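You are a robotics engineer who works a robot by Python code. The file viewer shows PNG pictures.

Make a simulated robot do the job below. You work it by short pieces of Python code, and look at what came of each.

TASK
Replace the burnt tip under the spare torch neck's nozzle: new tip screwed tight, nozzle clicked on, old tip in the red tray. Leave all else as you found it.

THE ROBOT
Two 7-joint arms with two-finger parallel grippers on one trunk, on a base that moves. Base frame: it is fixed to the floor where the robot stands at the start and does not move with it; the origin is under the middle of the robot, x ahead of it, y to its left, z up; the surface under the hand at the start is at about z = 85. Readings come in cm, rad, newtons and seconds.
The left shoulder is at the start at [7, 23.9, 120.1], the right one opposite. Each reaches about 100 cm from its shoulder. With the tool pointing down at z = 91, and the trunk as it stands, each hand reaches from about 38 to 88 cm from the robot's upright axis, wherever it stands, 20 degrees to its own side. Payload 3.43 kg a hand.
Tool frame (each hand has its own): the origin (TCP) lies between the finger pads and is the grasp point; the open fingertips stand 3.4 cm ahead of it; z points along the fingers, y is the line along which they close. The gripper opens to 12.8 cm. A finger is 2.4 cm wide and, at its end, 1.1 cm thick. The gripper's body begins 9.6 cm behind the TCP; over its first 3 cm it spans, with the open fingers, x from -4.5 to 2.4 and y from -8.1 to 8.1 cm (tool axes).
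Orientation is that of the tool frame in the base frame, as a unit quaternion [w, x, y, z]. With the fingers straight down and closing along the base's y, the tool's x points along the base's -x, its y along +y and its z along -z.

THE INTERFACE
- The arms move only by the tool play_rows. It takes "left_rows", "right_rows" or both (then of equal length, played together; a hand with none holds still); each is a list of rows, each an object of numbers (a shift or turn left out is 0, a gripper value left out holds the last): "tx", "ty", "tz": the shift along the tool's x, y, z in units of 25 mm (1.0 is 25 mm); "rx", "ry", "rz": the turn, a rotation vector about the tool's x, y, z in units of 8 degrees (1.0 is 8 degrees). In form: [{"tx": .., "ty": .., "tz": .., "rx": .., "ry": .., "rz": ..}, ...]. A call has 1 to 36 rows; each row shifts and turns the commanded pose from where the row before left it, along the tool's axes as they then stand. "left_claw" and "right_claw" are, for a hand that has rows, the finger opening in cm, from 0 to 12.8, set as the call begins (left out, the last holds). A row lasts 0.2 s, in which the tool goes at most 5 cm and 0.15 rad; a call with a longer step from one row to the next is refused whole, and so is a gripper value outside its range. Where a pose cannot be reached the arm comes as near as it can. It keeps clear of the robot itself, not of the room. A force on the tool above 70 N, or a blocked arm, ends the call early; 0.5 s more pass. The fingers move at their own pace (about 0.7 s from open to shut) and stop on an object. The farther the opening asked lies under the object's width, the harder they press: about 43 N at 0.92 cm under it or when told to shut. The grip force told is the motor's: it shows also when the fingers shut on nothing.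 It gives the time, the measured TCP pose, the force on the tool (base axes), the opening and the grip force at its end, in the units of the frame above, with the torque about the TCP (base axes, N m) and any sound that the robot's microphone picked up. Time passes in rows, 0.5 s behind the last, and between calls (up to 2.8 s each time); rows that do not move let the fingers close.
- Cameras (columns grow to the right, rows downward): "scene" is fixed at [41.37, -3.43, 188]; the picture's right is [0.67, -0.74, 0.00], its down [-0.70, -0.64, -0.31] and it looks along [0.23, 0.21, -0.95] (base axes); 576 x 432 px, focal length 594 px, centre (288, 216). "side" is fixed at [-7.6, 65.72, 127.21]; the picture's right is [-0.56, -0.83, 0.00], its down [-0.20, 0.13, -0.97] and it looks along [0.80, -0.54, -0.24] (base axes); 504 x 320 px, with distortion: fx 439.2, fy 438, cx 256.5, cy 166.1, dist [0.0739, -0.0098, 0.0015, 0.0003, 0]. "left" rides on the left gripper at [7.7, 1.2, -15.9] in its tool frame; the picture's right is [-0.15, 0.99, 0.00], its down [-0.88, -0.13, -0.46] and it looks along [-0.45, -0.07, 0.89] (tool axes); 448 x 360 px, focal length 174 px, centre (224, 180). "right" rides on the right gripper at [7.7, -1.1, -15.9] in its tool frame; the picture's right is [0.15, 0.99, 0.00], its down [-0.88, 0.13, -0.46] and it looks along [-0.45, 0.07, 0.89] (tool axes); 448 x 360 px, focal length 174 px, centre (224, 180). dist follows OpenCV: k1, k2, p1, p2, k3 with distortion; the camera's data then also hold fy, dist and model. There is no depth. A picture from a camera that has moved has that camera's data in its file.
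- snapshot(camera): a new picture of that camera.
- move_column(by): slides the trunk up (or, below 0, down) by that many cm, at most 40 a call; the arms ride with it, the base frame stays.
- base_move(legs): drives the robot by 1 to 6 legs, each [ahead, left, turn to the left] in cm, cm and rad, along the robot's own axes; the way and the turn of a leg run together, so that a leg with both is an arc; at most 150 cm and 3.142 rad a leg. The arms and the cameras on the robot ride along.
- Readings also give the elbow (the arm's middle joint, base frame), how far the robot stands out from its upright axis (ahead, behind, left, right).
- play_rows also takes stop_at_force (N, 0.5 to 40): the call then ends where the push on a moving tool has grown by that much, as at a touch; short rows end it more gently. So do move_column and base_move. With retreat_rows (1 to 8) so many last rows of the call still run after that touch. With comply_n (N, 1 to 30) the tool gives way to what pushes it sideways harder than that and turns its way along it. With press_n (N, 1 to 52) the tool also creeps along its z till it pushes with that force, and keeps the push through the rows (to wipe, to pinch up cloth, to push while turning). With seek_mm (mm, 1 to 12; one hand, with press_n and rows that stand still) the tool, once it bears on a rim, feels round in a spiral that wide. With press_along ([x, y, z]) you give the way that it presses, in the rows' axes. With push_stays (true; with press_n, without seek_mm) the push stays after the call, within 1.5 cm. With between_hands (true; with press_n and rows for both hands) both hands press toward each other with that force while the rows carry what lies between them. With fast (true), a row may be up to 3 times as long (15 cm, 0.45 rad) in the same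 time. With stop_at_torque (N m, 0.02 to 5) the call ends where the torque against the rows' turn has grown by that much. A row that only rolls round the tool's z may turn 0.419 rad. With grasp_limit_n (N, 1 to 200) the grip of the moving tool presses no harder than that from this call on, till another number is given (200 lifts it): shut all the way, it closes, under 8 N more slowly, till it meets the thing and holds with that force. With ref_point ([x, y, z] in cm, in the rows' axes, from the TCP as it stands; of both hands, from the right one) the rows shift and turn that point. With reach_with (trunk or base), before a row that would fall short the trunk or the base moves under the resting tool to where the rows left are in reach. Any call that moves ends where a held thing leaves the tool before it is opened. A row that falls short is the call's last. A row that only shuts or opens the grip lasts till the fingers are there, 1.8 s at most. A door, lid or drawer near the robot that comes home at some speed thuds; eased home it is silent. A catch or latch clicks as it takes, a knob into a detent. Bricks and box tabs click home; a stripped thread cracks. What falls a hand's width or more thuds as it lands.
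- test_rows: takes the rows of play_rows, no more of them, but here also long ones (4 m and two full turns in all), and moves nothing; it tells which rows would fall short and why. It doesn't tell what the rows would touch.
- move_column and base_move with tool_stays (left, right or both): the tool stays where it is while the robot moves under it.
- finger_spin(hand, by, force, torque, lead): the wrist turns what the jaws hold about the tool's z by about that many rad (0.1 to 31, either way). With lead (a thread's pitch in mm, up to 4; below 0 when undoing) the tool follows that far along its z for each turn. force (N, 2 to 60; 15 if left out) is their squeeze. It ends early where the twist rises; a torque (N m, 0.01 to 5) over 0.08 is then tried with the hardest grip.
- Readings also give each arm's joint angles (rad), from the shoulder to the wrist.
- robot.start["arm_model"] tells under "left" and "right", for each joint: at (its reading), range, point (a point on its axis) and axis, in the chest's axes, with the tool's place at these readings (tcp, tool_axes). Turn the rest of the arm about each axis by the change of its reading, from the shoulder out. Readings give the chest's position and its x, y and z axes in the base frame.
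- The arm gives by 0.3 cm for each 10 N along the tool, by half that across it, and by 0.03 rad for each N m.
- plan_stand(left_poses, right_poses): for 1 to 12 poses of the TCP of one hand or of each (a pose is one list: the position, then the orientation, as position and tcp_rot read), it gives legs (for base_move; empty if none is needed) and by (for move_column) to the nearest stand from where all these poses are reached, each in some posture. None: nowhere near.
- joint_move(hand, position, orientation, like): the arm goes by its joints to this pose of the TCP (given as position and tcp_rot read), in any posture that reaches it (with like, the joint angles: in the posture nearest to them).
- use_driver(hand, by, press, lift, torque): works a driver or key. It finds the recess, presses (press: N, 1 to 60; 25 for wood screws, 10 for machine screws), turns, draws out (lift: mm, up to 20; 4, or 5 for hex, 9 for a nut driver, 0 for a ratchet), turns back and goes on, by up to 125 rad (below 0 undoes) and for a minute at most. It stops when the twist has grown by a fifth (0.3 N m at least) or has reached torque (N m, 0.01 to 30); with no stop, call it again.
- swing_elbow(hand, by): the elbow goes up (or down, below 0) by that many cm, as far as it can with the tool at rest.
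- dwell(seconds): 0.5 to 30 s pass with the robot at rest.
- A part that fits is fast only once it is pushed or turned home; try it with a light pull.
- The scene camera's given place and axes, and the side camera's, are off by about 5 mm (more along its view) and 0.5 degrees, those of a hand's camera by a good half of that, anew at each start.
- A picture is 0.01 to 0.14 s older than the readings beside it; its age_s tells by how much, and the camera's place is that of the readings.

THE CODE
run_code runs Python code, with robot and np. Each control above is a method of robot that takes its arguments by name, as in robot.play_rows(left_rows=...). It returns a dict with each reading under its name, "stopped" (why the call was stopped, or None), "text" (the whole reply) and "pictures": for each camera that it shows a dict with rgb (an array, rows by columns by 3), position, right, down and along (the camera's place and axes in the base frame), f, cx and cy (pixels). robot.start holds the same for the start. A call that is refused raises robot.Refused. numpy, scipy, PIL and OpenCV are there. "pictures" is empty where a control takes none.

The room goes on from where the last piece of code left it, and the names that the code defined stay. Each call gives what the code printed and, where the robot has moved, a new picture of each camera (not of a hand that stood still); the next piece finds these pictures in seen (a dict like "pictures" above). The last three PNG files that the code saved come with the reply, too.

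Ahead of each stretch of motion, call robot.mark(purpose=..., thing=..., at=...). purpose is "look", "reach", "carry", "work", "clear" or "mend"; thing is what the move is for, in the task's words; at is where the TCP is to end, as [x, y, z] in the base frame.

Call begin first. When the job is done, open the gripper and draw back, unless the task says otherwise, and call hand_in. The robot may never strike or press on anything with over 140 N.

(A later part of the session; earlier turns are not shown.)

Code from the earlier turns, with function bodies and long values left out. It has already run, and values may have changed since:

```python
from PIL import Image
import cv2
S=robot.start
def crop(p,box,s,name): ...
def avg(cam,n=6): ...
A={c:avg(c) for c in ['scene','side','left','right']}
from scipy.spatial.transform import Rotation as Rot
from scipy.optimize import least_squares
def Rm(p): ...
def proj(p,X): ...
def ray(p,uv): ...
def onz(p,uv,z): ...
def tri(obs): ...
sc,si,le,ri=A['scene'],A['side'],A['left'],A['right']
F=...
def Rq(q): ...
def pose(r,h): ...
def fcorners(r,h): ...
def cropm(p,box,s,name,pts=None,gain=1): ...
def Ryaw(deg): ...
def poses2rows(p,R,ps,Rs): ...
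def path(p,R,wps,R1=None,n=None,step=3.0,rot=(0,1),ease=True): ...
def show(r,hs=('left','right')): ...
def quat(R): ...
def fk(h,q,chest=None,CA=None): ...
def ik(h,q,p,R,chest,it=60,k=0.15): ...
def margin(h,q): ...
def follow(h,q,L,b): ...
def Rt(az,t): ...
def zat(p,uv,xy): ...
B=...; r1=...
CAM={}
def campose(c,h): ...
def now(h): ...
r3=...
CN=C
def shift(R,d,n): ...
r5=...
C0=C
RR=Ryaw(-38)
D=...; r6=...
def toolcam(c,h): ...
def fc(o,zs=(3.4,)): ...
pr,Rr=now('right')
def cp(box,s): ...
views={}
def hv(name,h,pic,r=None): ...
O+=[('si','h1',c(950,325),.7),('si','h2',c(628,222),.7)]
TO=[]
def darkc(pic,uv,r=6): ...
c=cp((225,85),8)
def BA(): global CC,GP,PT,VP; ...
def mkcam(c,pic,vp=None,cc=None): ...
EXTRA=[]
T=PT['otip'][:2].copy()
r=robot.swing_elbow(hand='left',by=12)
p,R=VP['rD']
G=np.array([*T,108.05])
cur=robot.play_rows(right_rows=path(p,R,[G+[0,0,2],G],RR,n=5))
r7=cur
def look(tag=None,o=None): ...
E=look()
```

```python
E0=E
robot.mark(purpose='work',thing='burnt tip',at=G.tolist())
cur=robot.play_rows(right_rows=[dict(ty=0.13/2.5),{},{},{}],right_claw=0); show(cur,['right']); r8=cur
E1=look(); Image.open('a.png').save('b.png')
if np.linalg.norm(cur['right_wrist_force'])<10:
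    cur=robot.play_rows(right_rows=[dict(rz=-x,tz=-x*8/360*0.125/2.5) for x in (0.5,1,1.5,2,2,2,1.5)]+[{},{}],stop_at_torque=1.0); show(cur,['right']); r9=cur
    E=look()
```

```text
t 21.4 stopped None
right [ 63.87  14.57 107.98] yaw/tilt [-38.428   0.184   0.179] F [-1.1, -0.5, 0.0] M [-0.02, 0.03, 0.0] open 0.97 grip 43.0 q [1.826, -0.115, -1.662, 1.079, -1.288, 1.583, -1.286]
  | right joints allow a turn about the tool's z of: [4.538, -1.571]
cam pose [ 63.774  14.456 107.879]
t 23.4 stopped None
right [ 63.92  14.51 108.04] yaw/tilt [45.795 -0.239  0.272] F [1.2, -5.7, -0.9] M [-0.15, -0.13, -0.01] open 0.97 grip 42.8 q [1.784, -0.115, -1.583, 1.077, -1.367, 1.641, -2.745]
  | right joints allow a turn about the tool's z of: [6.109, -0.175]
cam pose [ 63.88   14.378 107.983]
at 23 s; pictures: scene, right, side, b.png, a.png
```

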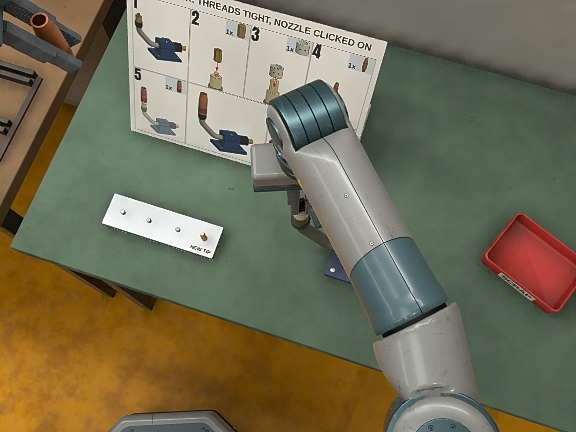

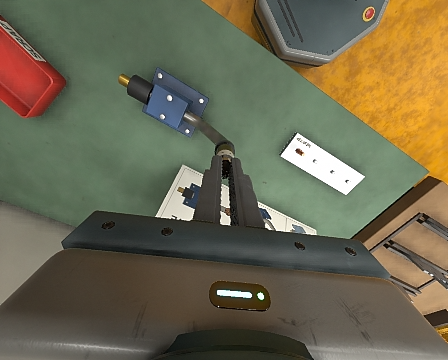

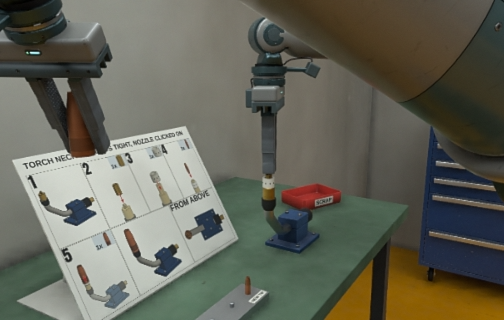

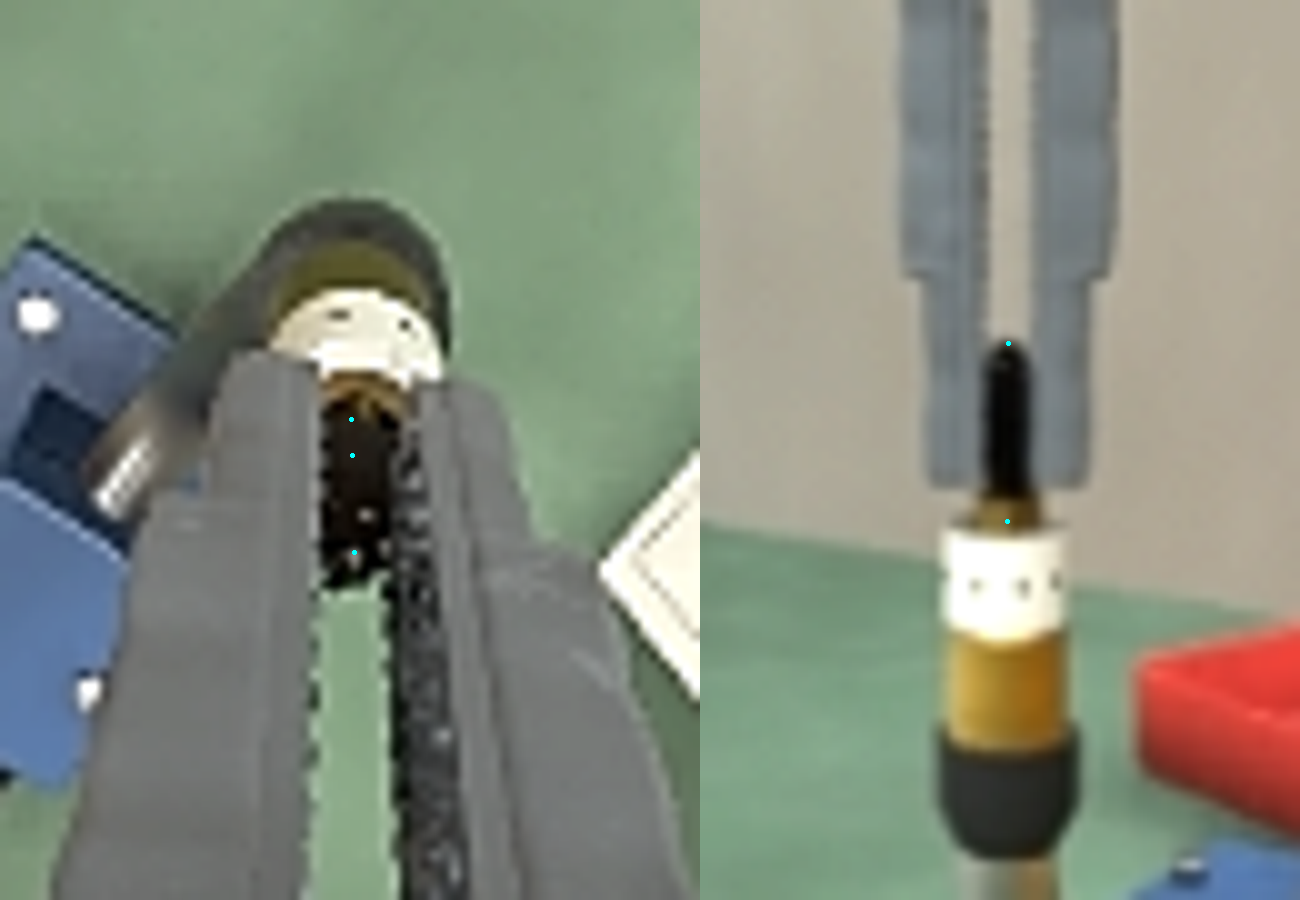

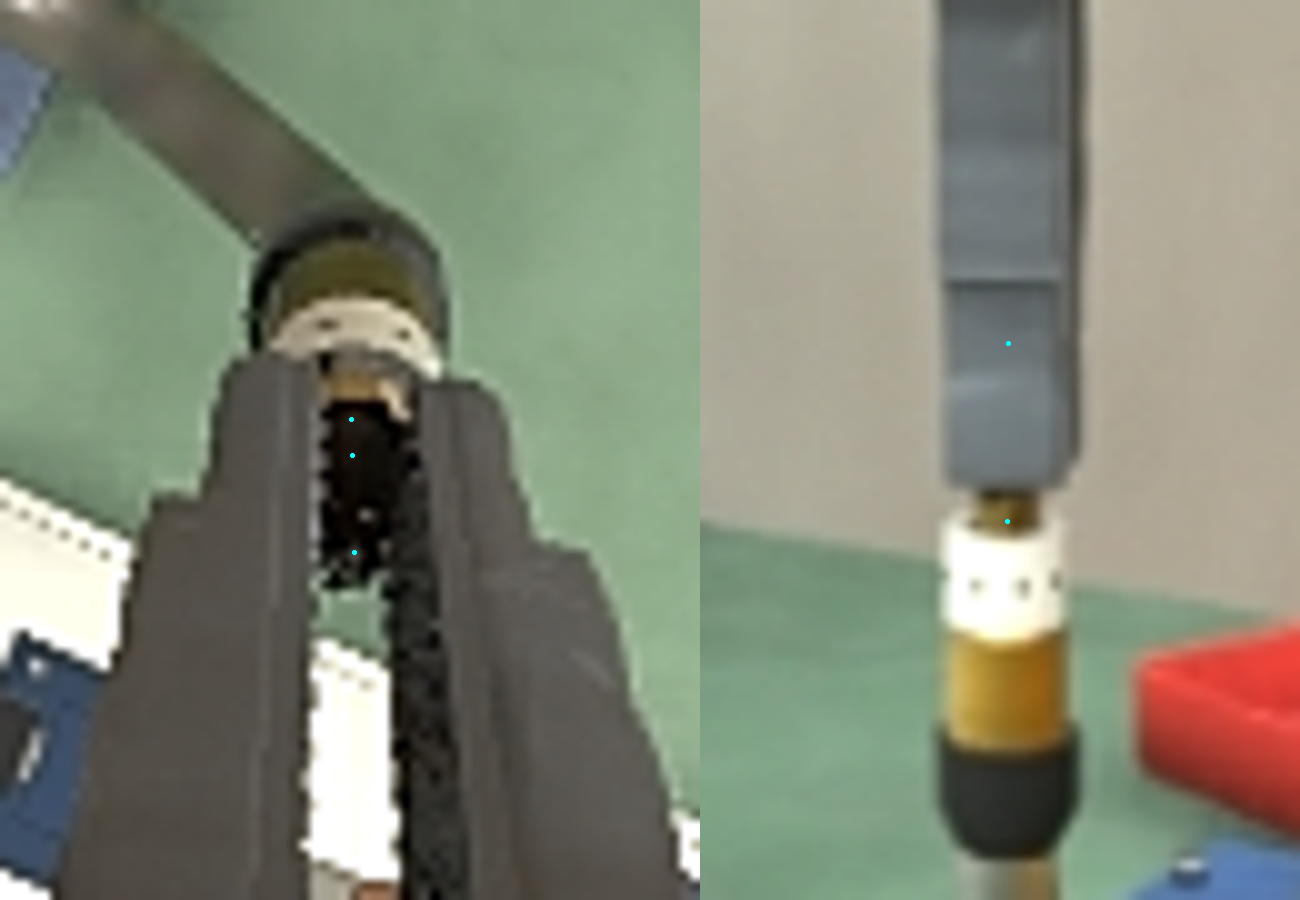

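```python
E2=E
robot.mark(purpose='work',thing='burnt tip',at=(G+[0,0,0.6]).tolist())
cur=robot.finger_spin(hand='right',by=-25,force=20,lead=-1.25); show(cur,['right']); r10=cur
E=look()
```

```text
t 87.9 stopped it has come off its thread and is still held
right [ 64.04  14.62 109.  ] yaw/tilt [35.166 -0.139  0.437] F [0.5, -0.6, 0.0] M [-0.03, 0.02, 0.0] open 0.98 grip 19.3 q [1.731, -0.122, -1.454, 1.059, -1.475, 1.733, -2.555]
  | fingers rolled: -24.958
  | strokes: 9
  | stopped: it has come off its thread and is still held
cam pose [ 64.059  14.376 108.957]
at 88 s; pictures: scene, right, side, a.png
```

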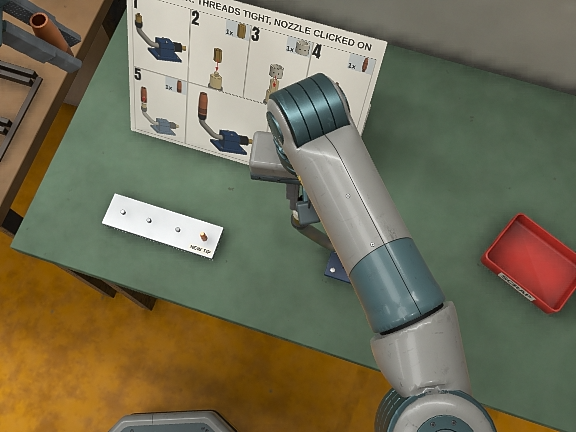

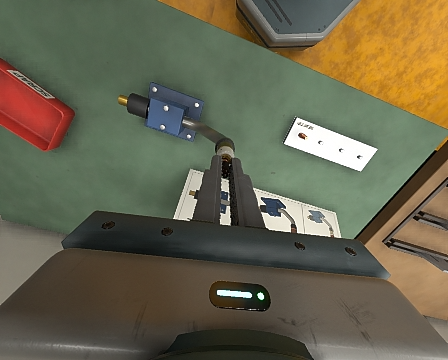

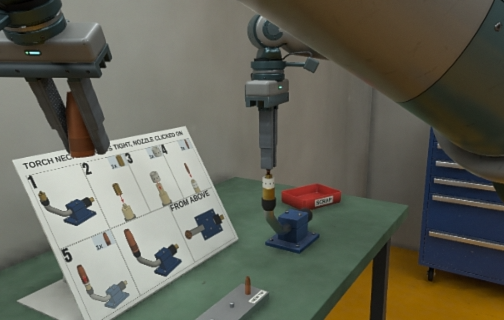

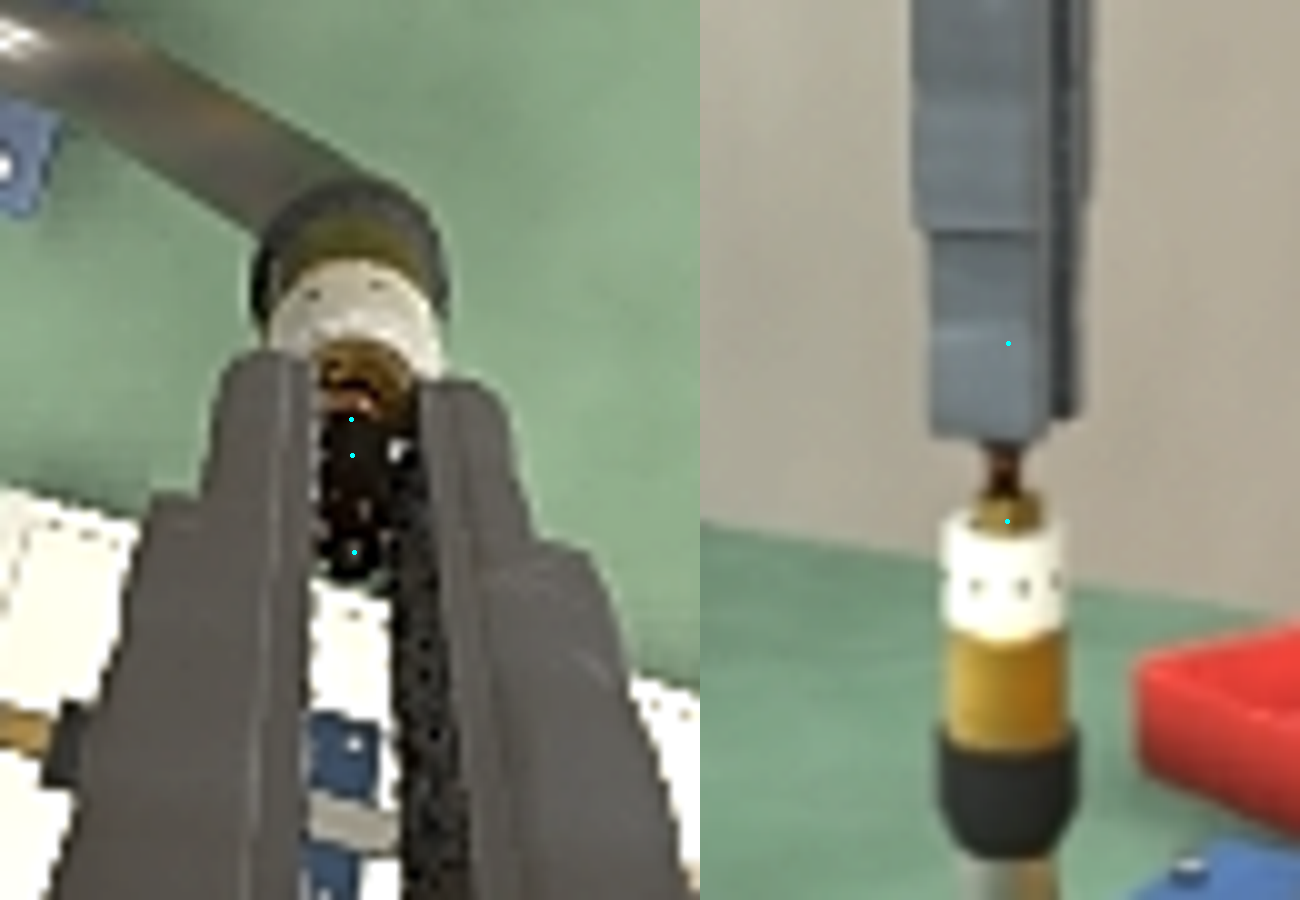

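```python
E3=E
robot.mark(purpose='carry',thing='burnt tip',at=[85.5,-17.5,90.5])
cur=robot.play_rows(right_rows=[dict(tz=-0.2),dict(tz=-0.4),dict(tz=-0.5)],stop_at_force=10); show(cur,['right']); r11=cur
E=look(); E4=E
scn=avg('scene',3); cropm(scn,(470,200,576,325),7,'b.png')
for uv in [(521,212),(481,261),(553,314)]: print(onz(mkcam('scene',scn),uv,88.8))
```

```text
t 89.5 stopped None
right [ 64.    14.51 111.73] yaw/tilt [35.165 -0.173  0.546] F [0.3, 0.2, 0.3] M [0.0, 0.0, 0.01] open 0.95 grip 41.5 q [1.77, -0.133, -1.435, 1.023, -1.454, 1.766, -2.571]
  | right joints allow a turn about the tool's z of: [5.585, -0.349]
cam pose [ 63.884  14.468 111.779]
[ 93.353 -11.357  88.8  ]
[ 81.493 -11.468  88.8  ]
[ 82.277 -25.739  88.8  ]
at 90 s; pictures: scene, right, side, a.png, b.png
```

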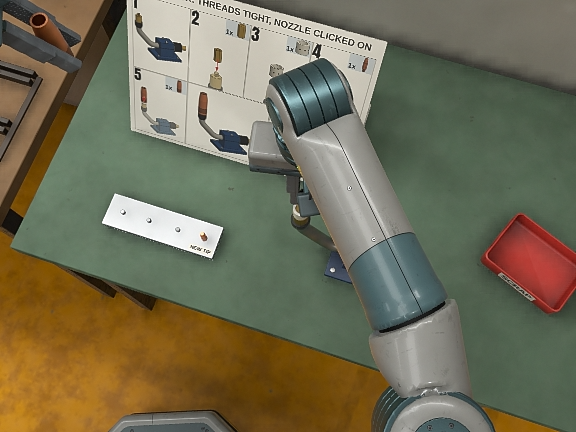

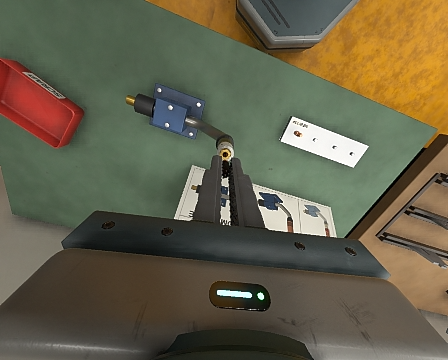

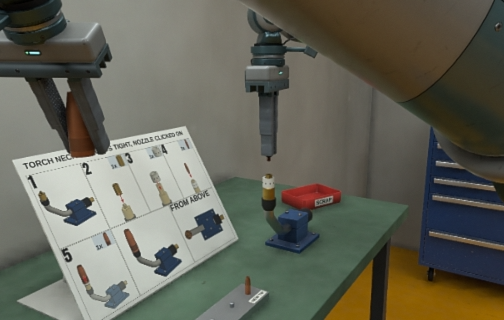

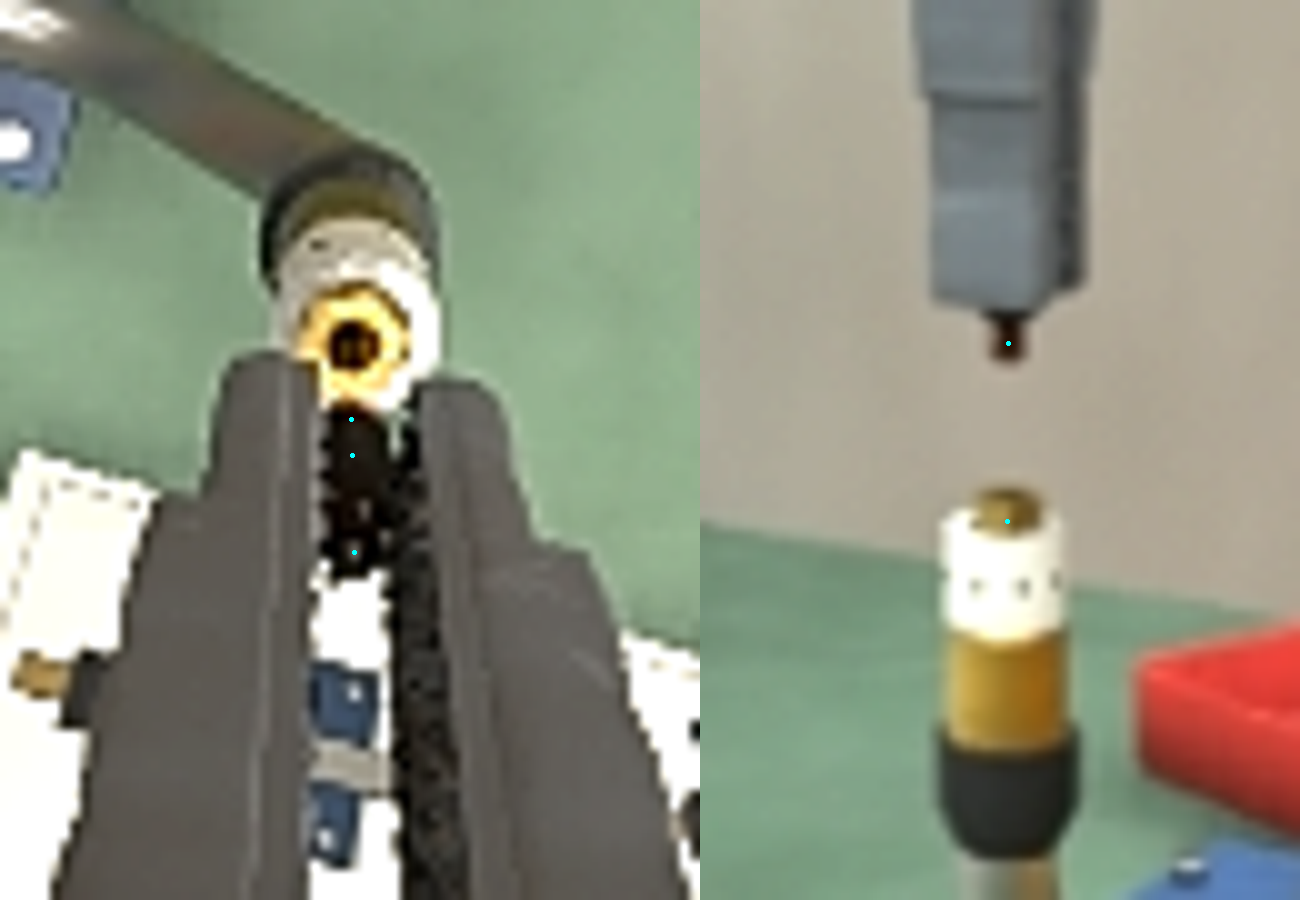

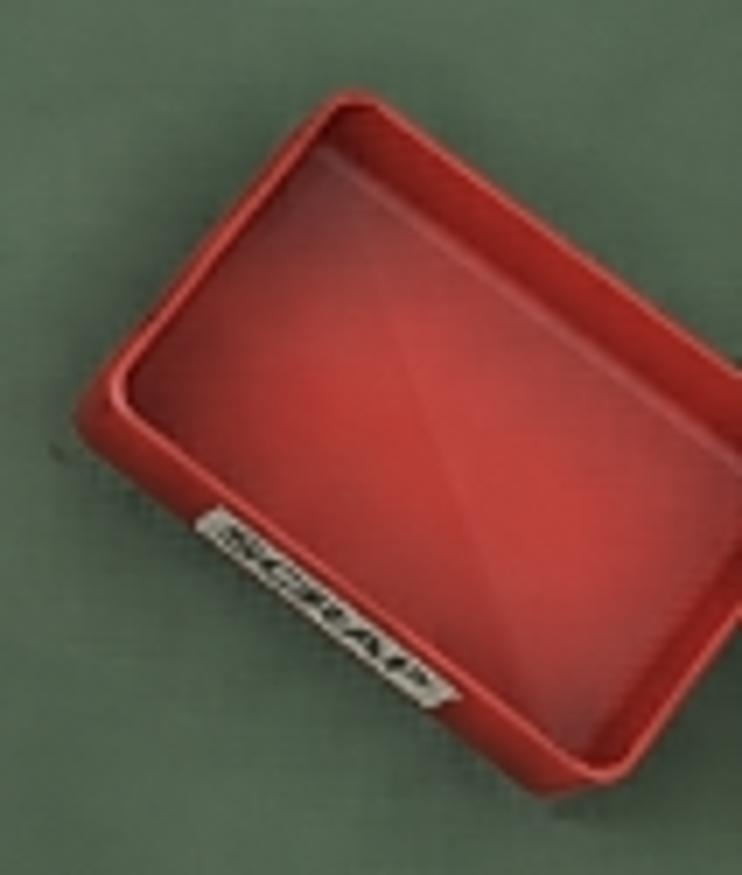

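```python
def est(h='right'):
    p,R=now(h); p2,R2=pose(cur,h); return (p+p2)/2,R@Rot.from_rotvec(Rot.from_matrix(R.T@R2).as_rotvec()/2).as_matrix()
p,R=est(); RT=Rt(-8,25); GT=np.array([86.2,-18.3,90.5])
rows=path(p,R,[(70,4,110),(84,-17,97),GT],RT,rot=(0,.75),step=3.2)
t=robot.test_rows(right_rows=rows)['text'];print(len(rows),t)
if 'every row' in t:
    robot.mark(purpose='carry',thing='burnt tip',at=GT.tolist())
    cur=robot.play_rows(right_rows=rows); show(cur,['right'])
    a=avg('side',3); cropm(a,(265,150,355,220),10,'a.png',None,1.4)
    a=avg('right',3); cropm(a,(140,90,310,240),6,'b.png',None,1.2)
```

```text
20 every row is in reach
t 94.0 stopped None
right [ 86.28 -18.25  90.6 ] yaw/tilt [ -7.132  -3.341 -24.912] F [-0.1, 0.1, -0.7] M [-0.02, 0.01, 0.02] open 0.95 grip 41.8 q [1.473, 0.356, -1.606, 1.042, -1.962, 1.175, -2.225]
  | right joints allow a turn about the tool's z of: [5.585, -0.698]
at 94 s; pictures: scene, right, side, a.png, b.png
```

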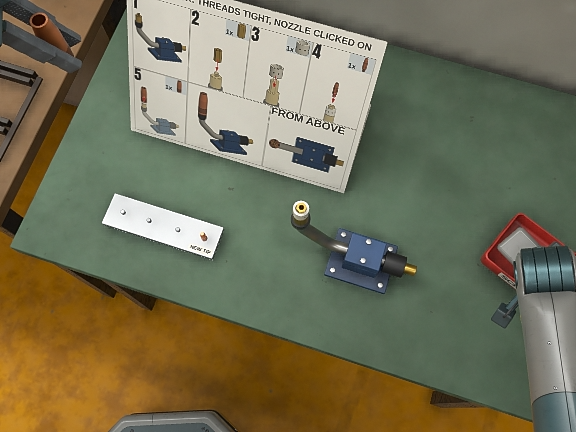

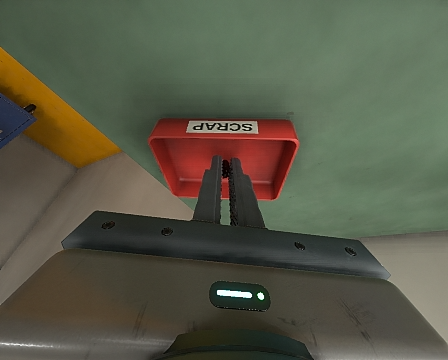

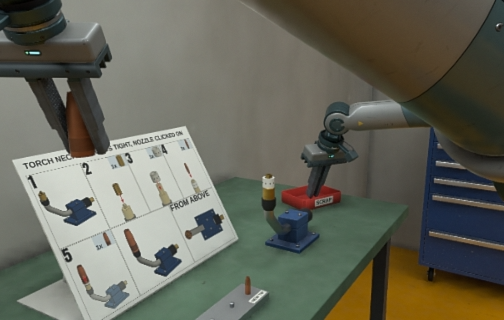

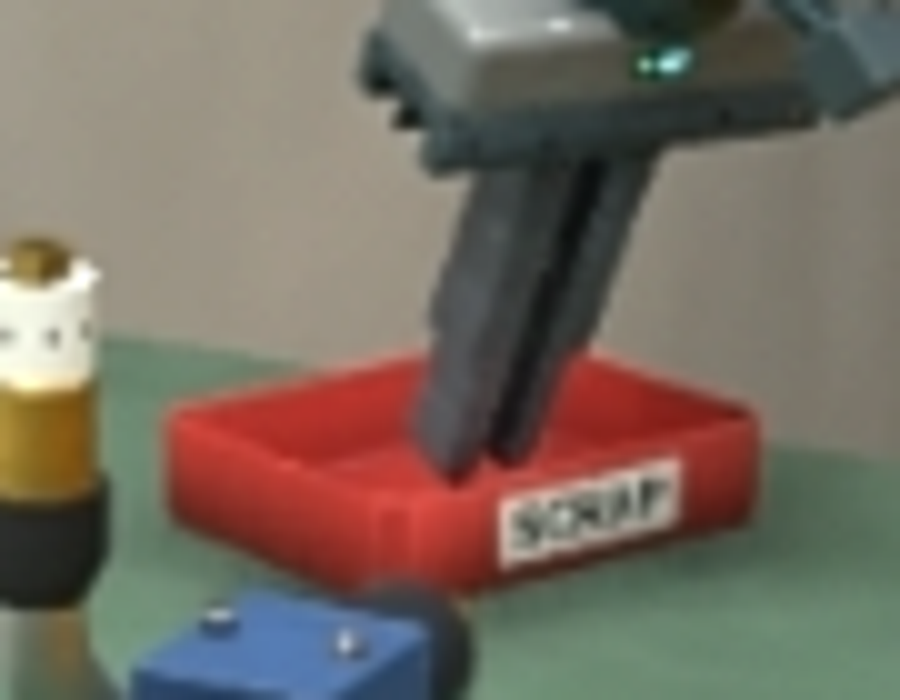

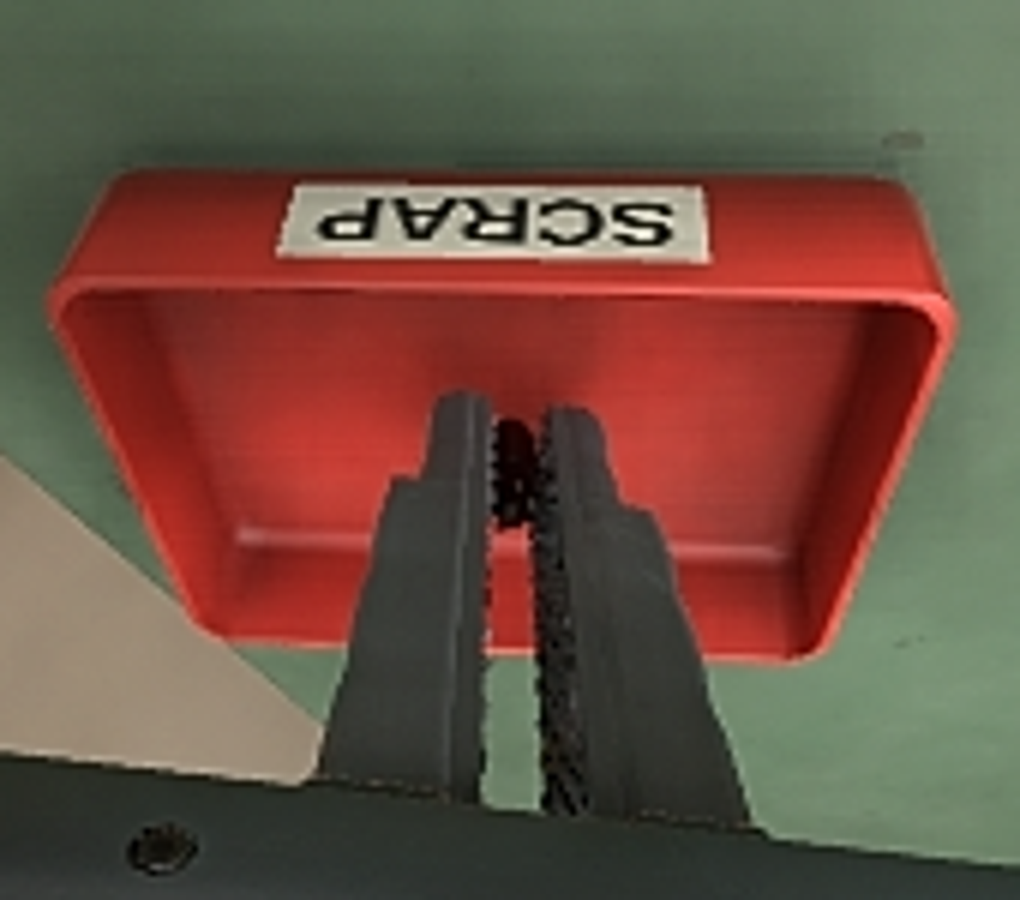

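```python
scn=avg('scene',6)
p,R=est(); NT=PT['tip'].copy()
rows=path(p,R,[(83.5,-17.5,97),(68,-9,103),(55,10,103),(52.8,25.5,99),(NT[0],NT[1],94.2)],RR,rot=(0.05,.7),step=3.7)
t=robot.test_rows(right_rows=rows+[dict(tz=1.7)])['text'];print(len(rows),t)
if 'every row' in t:
    robot.mark(purpose='clear',thing='old tip',at=GT.tolist())
    cur=robot.play_rows(right_rows=[{}],right_claw=2.6)
    robot.mark(purpose='reach',thing='new tip',at=[NT[0],NT[1],90.2])
    cur=robot.play_rows(right_rows=rows); show(cur,['right']); r12=cur
    H={c:avg(c,6) for c in ['side','right','scene']}
    pts=np.array([NT,NT-[0,0,3.3]])
    cropm(mkcam('side',H['side']),(215,235,285,310),12,'a.png',pts,1.5)
    cropm(mkcam('right',H['right']),(185,75,295,195),8,'b.png',np.vstack([pts]+[PT[k] for k in('pin1','pin2','h1','h2')]),1.0)
    cropm(H['scene'],(470,200,576,325),5,'c.png')
```

```text
25 every row is in reach
t 100.2 stopped None
right [52.64 26.78 94.13] yaw/tilt [-37.92    0.146   0.071] F [0.8, 0.0, 0.0] M [0.01, -0.04, -0.03] open 2.53 grip 0.0 q [1.522, -0.333, -1.562, 1.161, -1.627, 1.569, -0.986]
  | right joints allow a turn about the tool's z of: [4.014, -1.92]
at 100 s; pictures: scene, right, side, a.png, b.png, c.png
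```

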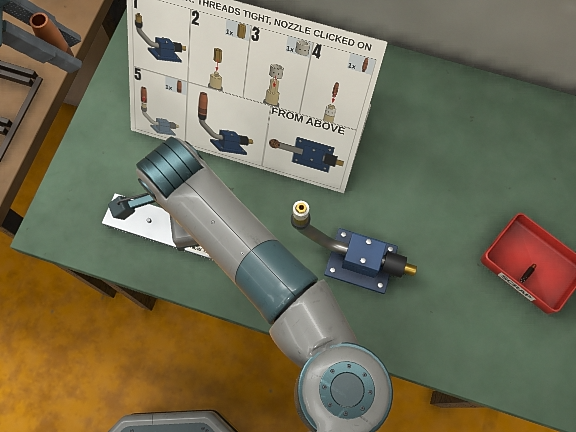

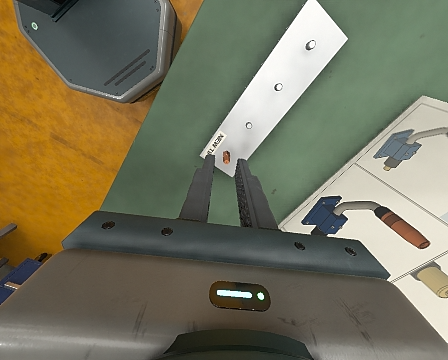

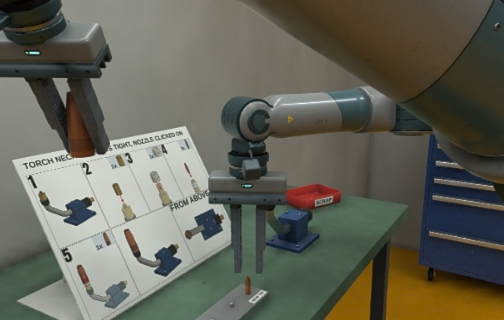

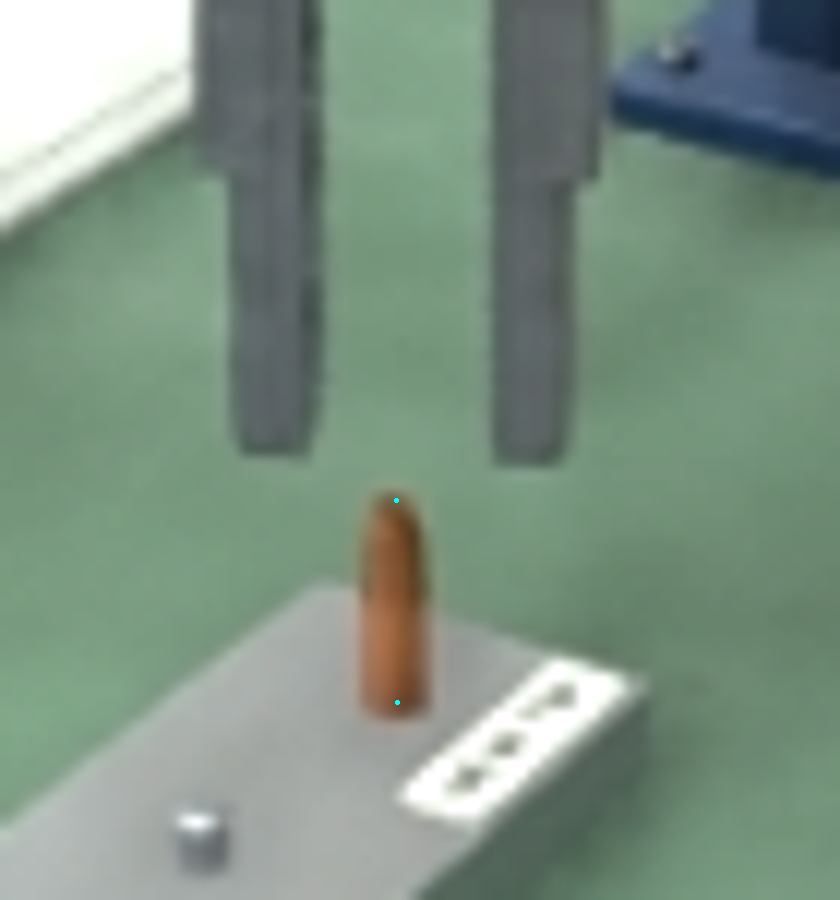

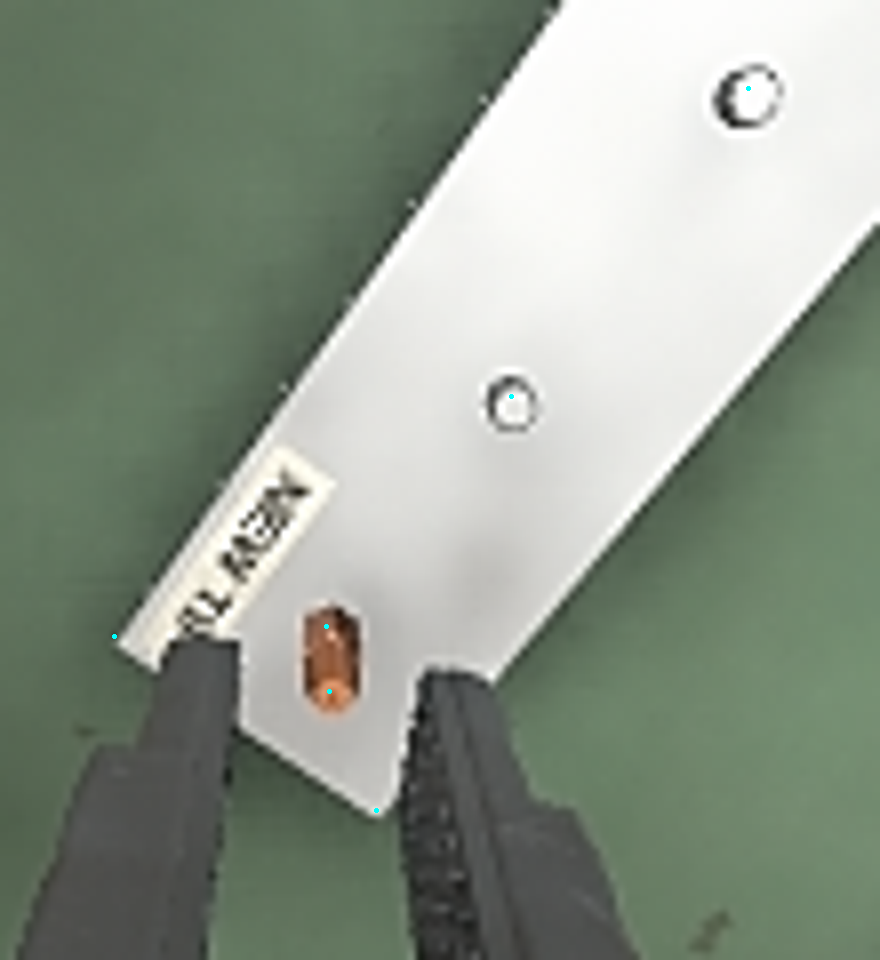

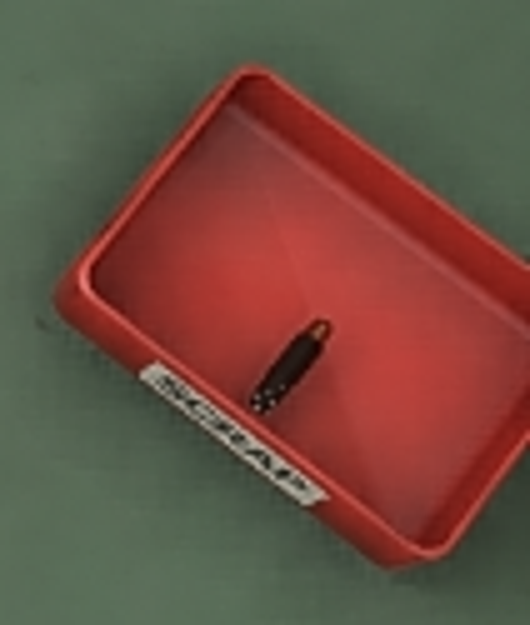

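```python
hv('rH','right',H['right'],r12); hv('r4','right',E4['right'],r11); hv('r1','right',E1['right'],r8); hv('r0','right',E0['right'],r7)
c=cp((185,75),8)
O+=[('rH','tip',c(333,693),.4),('rH','pin1',c(514,409),.5),('rH','pin2',c(755,96),.5),('rH','h1',c(117,643),.5),('rH','h2',c(378,819),.5)]
c=cp((215,235),12); O=[o for o in O if not(o[0]=='si' and o[1]=='tip')]+[('si','tip',c(393,499),.4)]
c=cp((190,120),10); O+=[('r4','hole',c(353,346),.3),('r0','otip',c(366,553),.5),('r1','otip',c(352,556),.7),('r0','scr1',c(41,310),.5),('r1','scr1',c(37,315),.5)]
O+=[('si','hole',(238+30.8,125+49.5),.5)]
def blob(pic,uv,r=3,dark=False):
    g=pic['rgb'].astype(float); g=g.max(2) if dark else g.min(2)
    for _ in range(3):
        u,v=int(uv[0]),int(uv[1]); w=g[v-r:v+r+1,u-r:u+r+1]
        if dark: w=-w
        w=np.clip(w-(w.max()+np.percentile(w,20))/2,0,None); yy,xx=np.mgrid[-r:r+1,-r:r+1]; uv=(u+.5+(w*xx).sum()/w.sum(),v+.5+(w*yy).sum()/w.sum())
    return uv
uv=blob(scn,proj(mkcam('scene',scn),[*T,104]),3,True); print(uv,proj(mkcam('scene',scn),[*T,104])); O.append(('sc','hole',uv,.4))
for k in('scr1','scr2','scr3','t1','t2'):
    u0=proj(mkcam('right',E4['right']),PT[k]); uv=blob(E4['right'],u0); print(k,np.array(uv)-u0); O.append(('r4',k,uv,.4))
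EXTRA=[lambda pt,vp:(pt['hole'][:2]-pt['noz'][:2])/.02, lambda pt,vp:((pt['otip']-vp['r1'][0])@vp['r1'][1][:,:2]-[-.05,-.015])/.03]
s=BA()
p,R=VP['rH']; print(p,'tip in tool',R.T@(PT['tip']-p))
for v in('r1','r4'): p_,R_=VP[v]; print(v,p_,R_.T@(PT['hole']-p_))
```

```text
(np.float64(301.41697877652933), np.float64(207.48002496878902)) [301.273 207.335]
scr1 [0.444 0.28 ]
scr2 [0.458 0.165]
scr3 [0.588 0.389]
t1 [0.708 0.23 ]
t2 [ 0.33  -0.107]
rms 0.3428731800643048 g [  1.133   2.292 -10.541   5.355   2.941   0.105]
scene [-0.105 -0.051  0.4   -0.     0.001  0.001]
side [-0.034 -0.169 -0.091  0.001 -0.001  0.001]
left [-0.233  0.223  0.388 -0.001  0.001  0.003]
right [-0.169 -0.093 -0.322  0.002 -0.     0.001]
card [76.253 14.495 85.344] [0.151 0.093 0.216]
dtop [ 63.868  14.502 103.511] [0.04  0.038 0.132]
h1 [51.031 23.498 86.217] [0.075 0.072 0.163]
h2 [56.444 25.953 86.297] [0.087 0.072 0.169]
h3 [47.864 45.099 86.506] [0.103 0.179 0.318]
h4 [42.379 42.671 86.411] [0.102 0.163 0.304]
hole [ 63.873  14.496 104.085] [0.039 0.036 0.116]
noz [ 63.872  14.498 107.585] [0.036 0.034 0.086]
otip [ 63.867  14.493 107.288] [0.036 0.034 0.095]
pin1 [50.72  31.536 86.905] [0.084 0.072 0.211]
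pin2 [48.445 36.615 86.844] [0.075 0.111 0.312]
pin3 [46.371 41.222 86.692] [0.101 0.164 0.326]
scr1 [63.705  6.533 86.429] [0.063 0.067 0.143]
scr2 [69.875  9.346 86.412] [0.089 0.071 0.175]
scr3 [67.221 -1.292 86.392] [0.076 0.088 0.151]
t1 [67.006  3.326 92.203] [0.075 0.079 0.137]
t2 [70.128  4.735 92.125] [0.085 0.071 0.155]
tip [52.712 26.992 89.533] [0.08  0.066 0.157]
[52.64  26.807 94.197] tip in tool [0.045 0.183 4.665]
r1 [ 63.837  14.527 107.936] [-0.065  0.004  3.85 ]
r4 [ 63.938  14.465 111.758] [-0.035  0.048  7.673]
at 100 s; pictures: none, as the robot has not moved
```

```python
T=PT['hole'][:2].copy(); NT=PT['tip'].copy(); G2=NT+[0,0,0.72]
robot.mark(purpose='reach',thing='new tip',at=G2.tolist())
cur=robot.play_rows(right_rows=path(p,R,[G2+[0,0,2],G2],RR,n=5),right_claw=2.0); show(cur,['right']); r13=cur
def look2():
    E={c:avg(c,6) for c in ['side','right']}
    pr,Rr=campose(E['right'],'right'); print('cam pose',pr)
    a=cropm(mkcam('right',E['right'],(np.zeros(3),np.eye(3))),(190,120,260,210),10,None,np.array([[0,0,z] for z in(0.7,3.4,4.6)]),1.3)
    u,v=proj(mkcam('side',E['side']),pr).astype(int)
    b=cropm(mkcam('side',E['side']),(u-30,v-30,u+30,v+60),10,None,np.array([pr+Rr[:,2]*z for z in(0.7,4.8)]),1.6)
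    im=Image.new('RGB',(a.width+b.width,a.height)); im.paste(a,(0,0)); im.paste(b,(a.width,0)); im.save('a.png'); return E
H1=look2()
```

```text
t 101.5 stopped None
right [52.63 27.02 90.25] yaw/tilt [-37.921  -0.071   0.146] F [1.0, -0.7, 0.2] M [0.03, -0.01, 0.03] open 1.94 grip 0.0 q [1.468, -0.34, -1.607, 1.134, -1.66, 1.524, -0.998]
  | right joints allow a turn about the tool's z of: [4.014, -1.92]
cam pose [52.634 27.025 90.382]
at 102 s; pictures: scene, right, side, a.png
```

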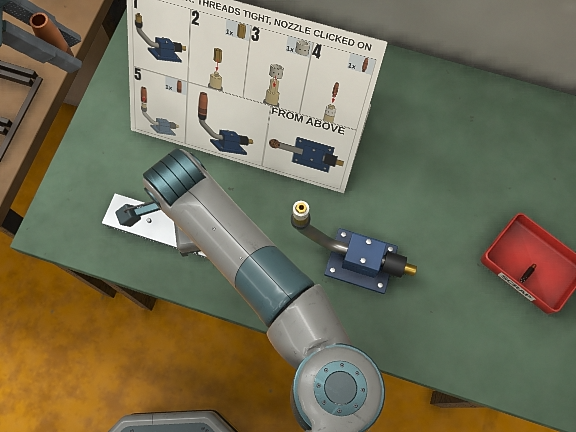

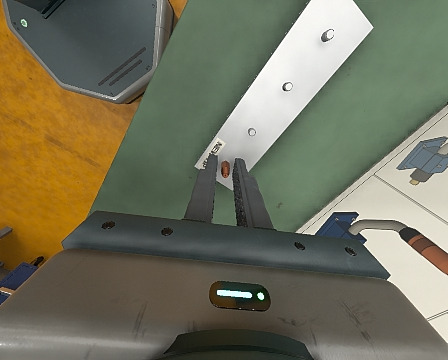

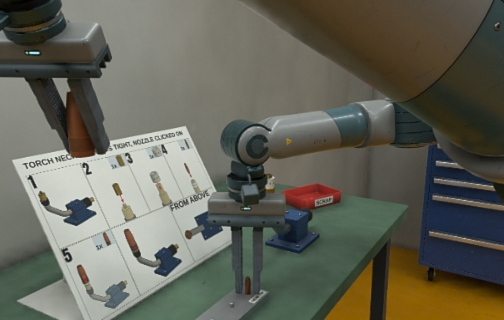

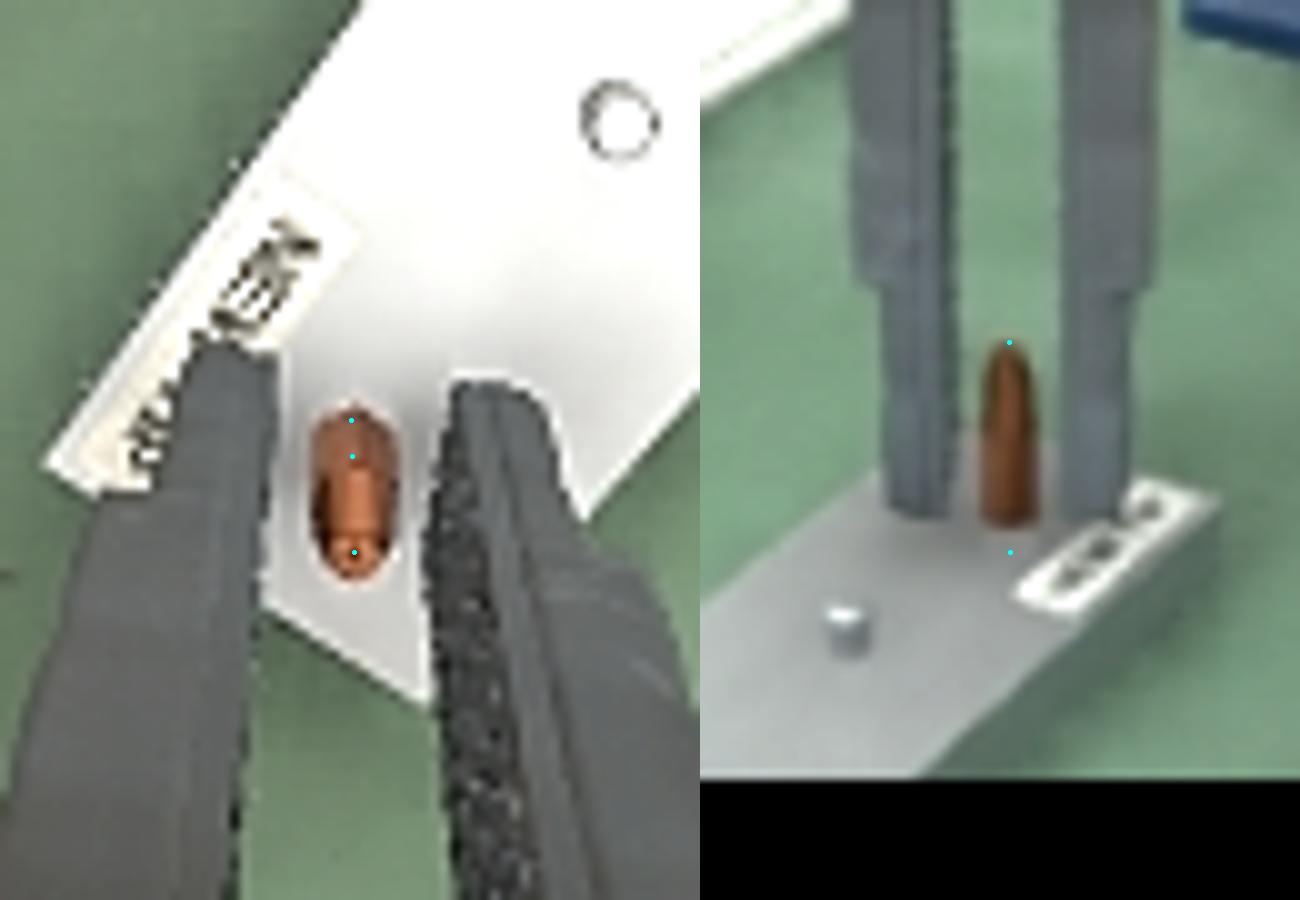

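```python
robot.mark(purpose='reach',thing='new tip',at=G2.tolist())
cur=robot.play_rows(right_rows=[{}],right_claw=0,grasp_limit_n=40); show(cur,['right'])
H2=look2(); Image.open('a.png').save('b.png')
robot.mark(purpose='carry',thing='new tip',at=[T[0],T[1],108.8])
if 0.8<cur['right_opening']<1.2:
    cur=robot.play_rows(right_rows=[dict(tz=-0.25),dict(tz=-0.45)],stop_at_force=10); show(cur,['right'])
    if cur['stopped'] is None:
        p,R=est(); R45=Ryaw(45)
        rows=path(p,R,[(53.3,26,103),(58.5,20,111.5),(T[0],T[1],111.5)],R45,rot=(0.1,.92),step=2.6)
        t=robot.test_rows(right_rows=rows)['text'];print(len(rows),t)
        if 'every row' in t:
            cur=robot.play_rows(right_rows=rows); show(cur,['right']); r14=cur
    H3=look2()
```

```text
t 102.1 stopped None
right [52.6  27.01 90.23] yaw/tilt [-37.921  -0.071   0.146] F [1.1, 0.1, 1.5] M [0.04, 0.01, 0.0] open 0.97 grip 43.3 q [1.468, -0.342, -1.607, 1.134, -1.658, 1.524, -0.998]
  | right joints allow a turn about the tool's z of: [4.014, -1.92]
cam pose [52.603 27.006 90.36 ]
t 103.4 stopped None
right [52.81 27.01 91.99] yaw/tilt [-37.921  -0.071   0.146] F [-0.4, -0.3, 0.3] M [-0.02, -0.01, 0.01] open 0.97 grip 43.5 q [1.492, -0.34, -1.59, 1.14, -1.642, 1.543, -0.998]
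  | right joints allow a turn about the tool's z of: [4.014, -1.92]
18 every row is in reach
t 107.6 stopped None
right [ 63.77  14.45 111.8 ] yaw/tilt [44.773  0.044 -0.106] F [0.9, -0.5, -0.1] M [-0.01, -0.03, -0.02] open 0.97 grip 42.6 q [1.766, -0.127, -1.426, 1.047, -1.466, 1.765, -2.723]
  | right joints allow a turn about the tool's z of: [5.76, -0.175]
cam pose [ 63.728  14.515 111.883]
at 108 s; pictures: scene, right, side, b.png, a.png
```

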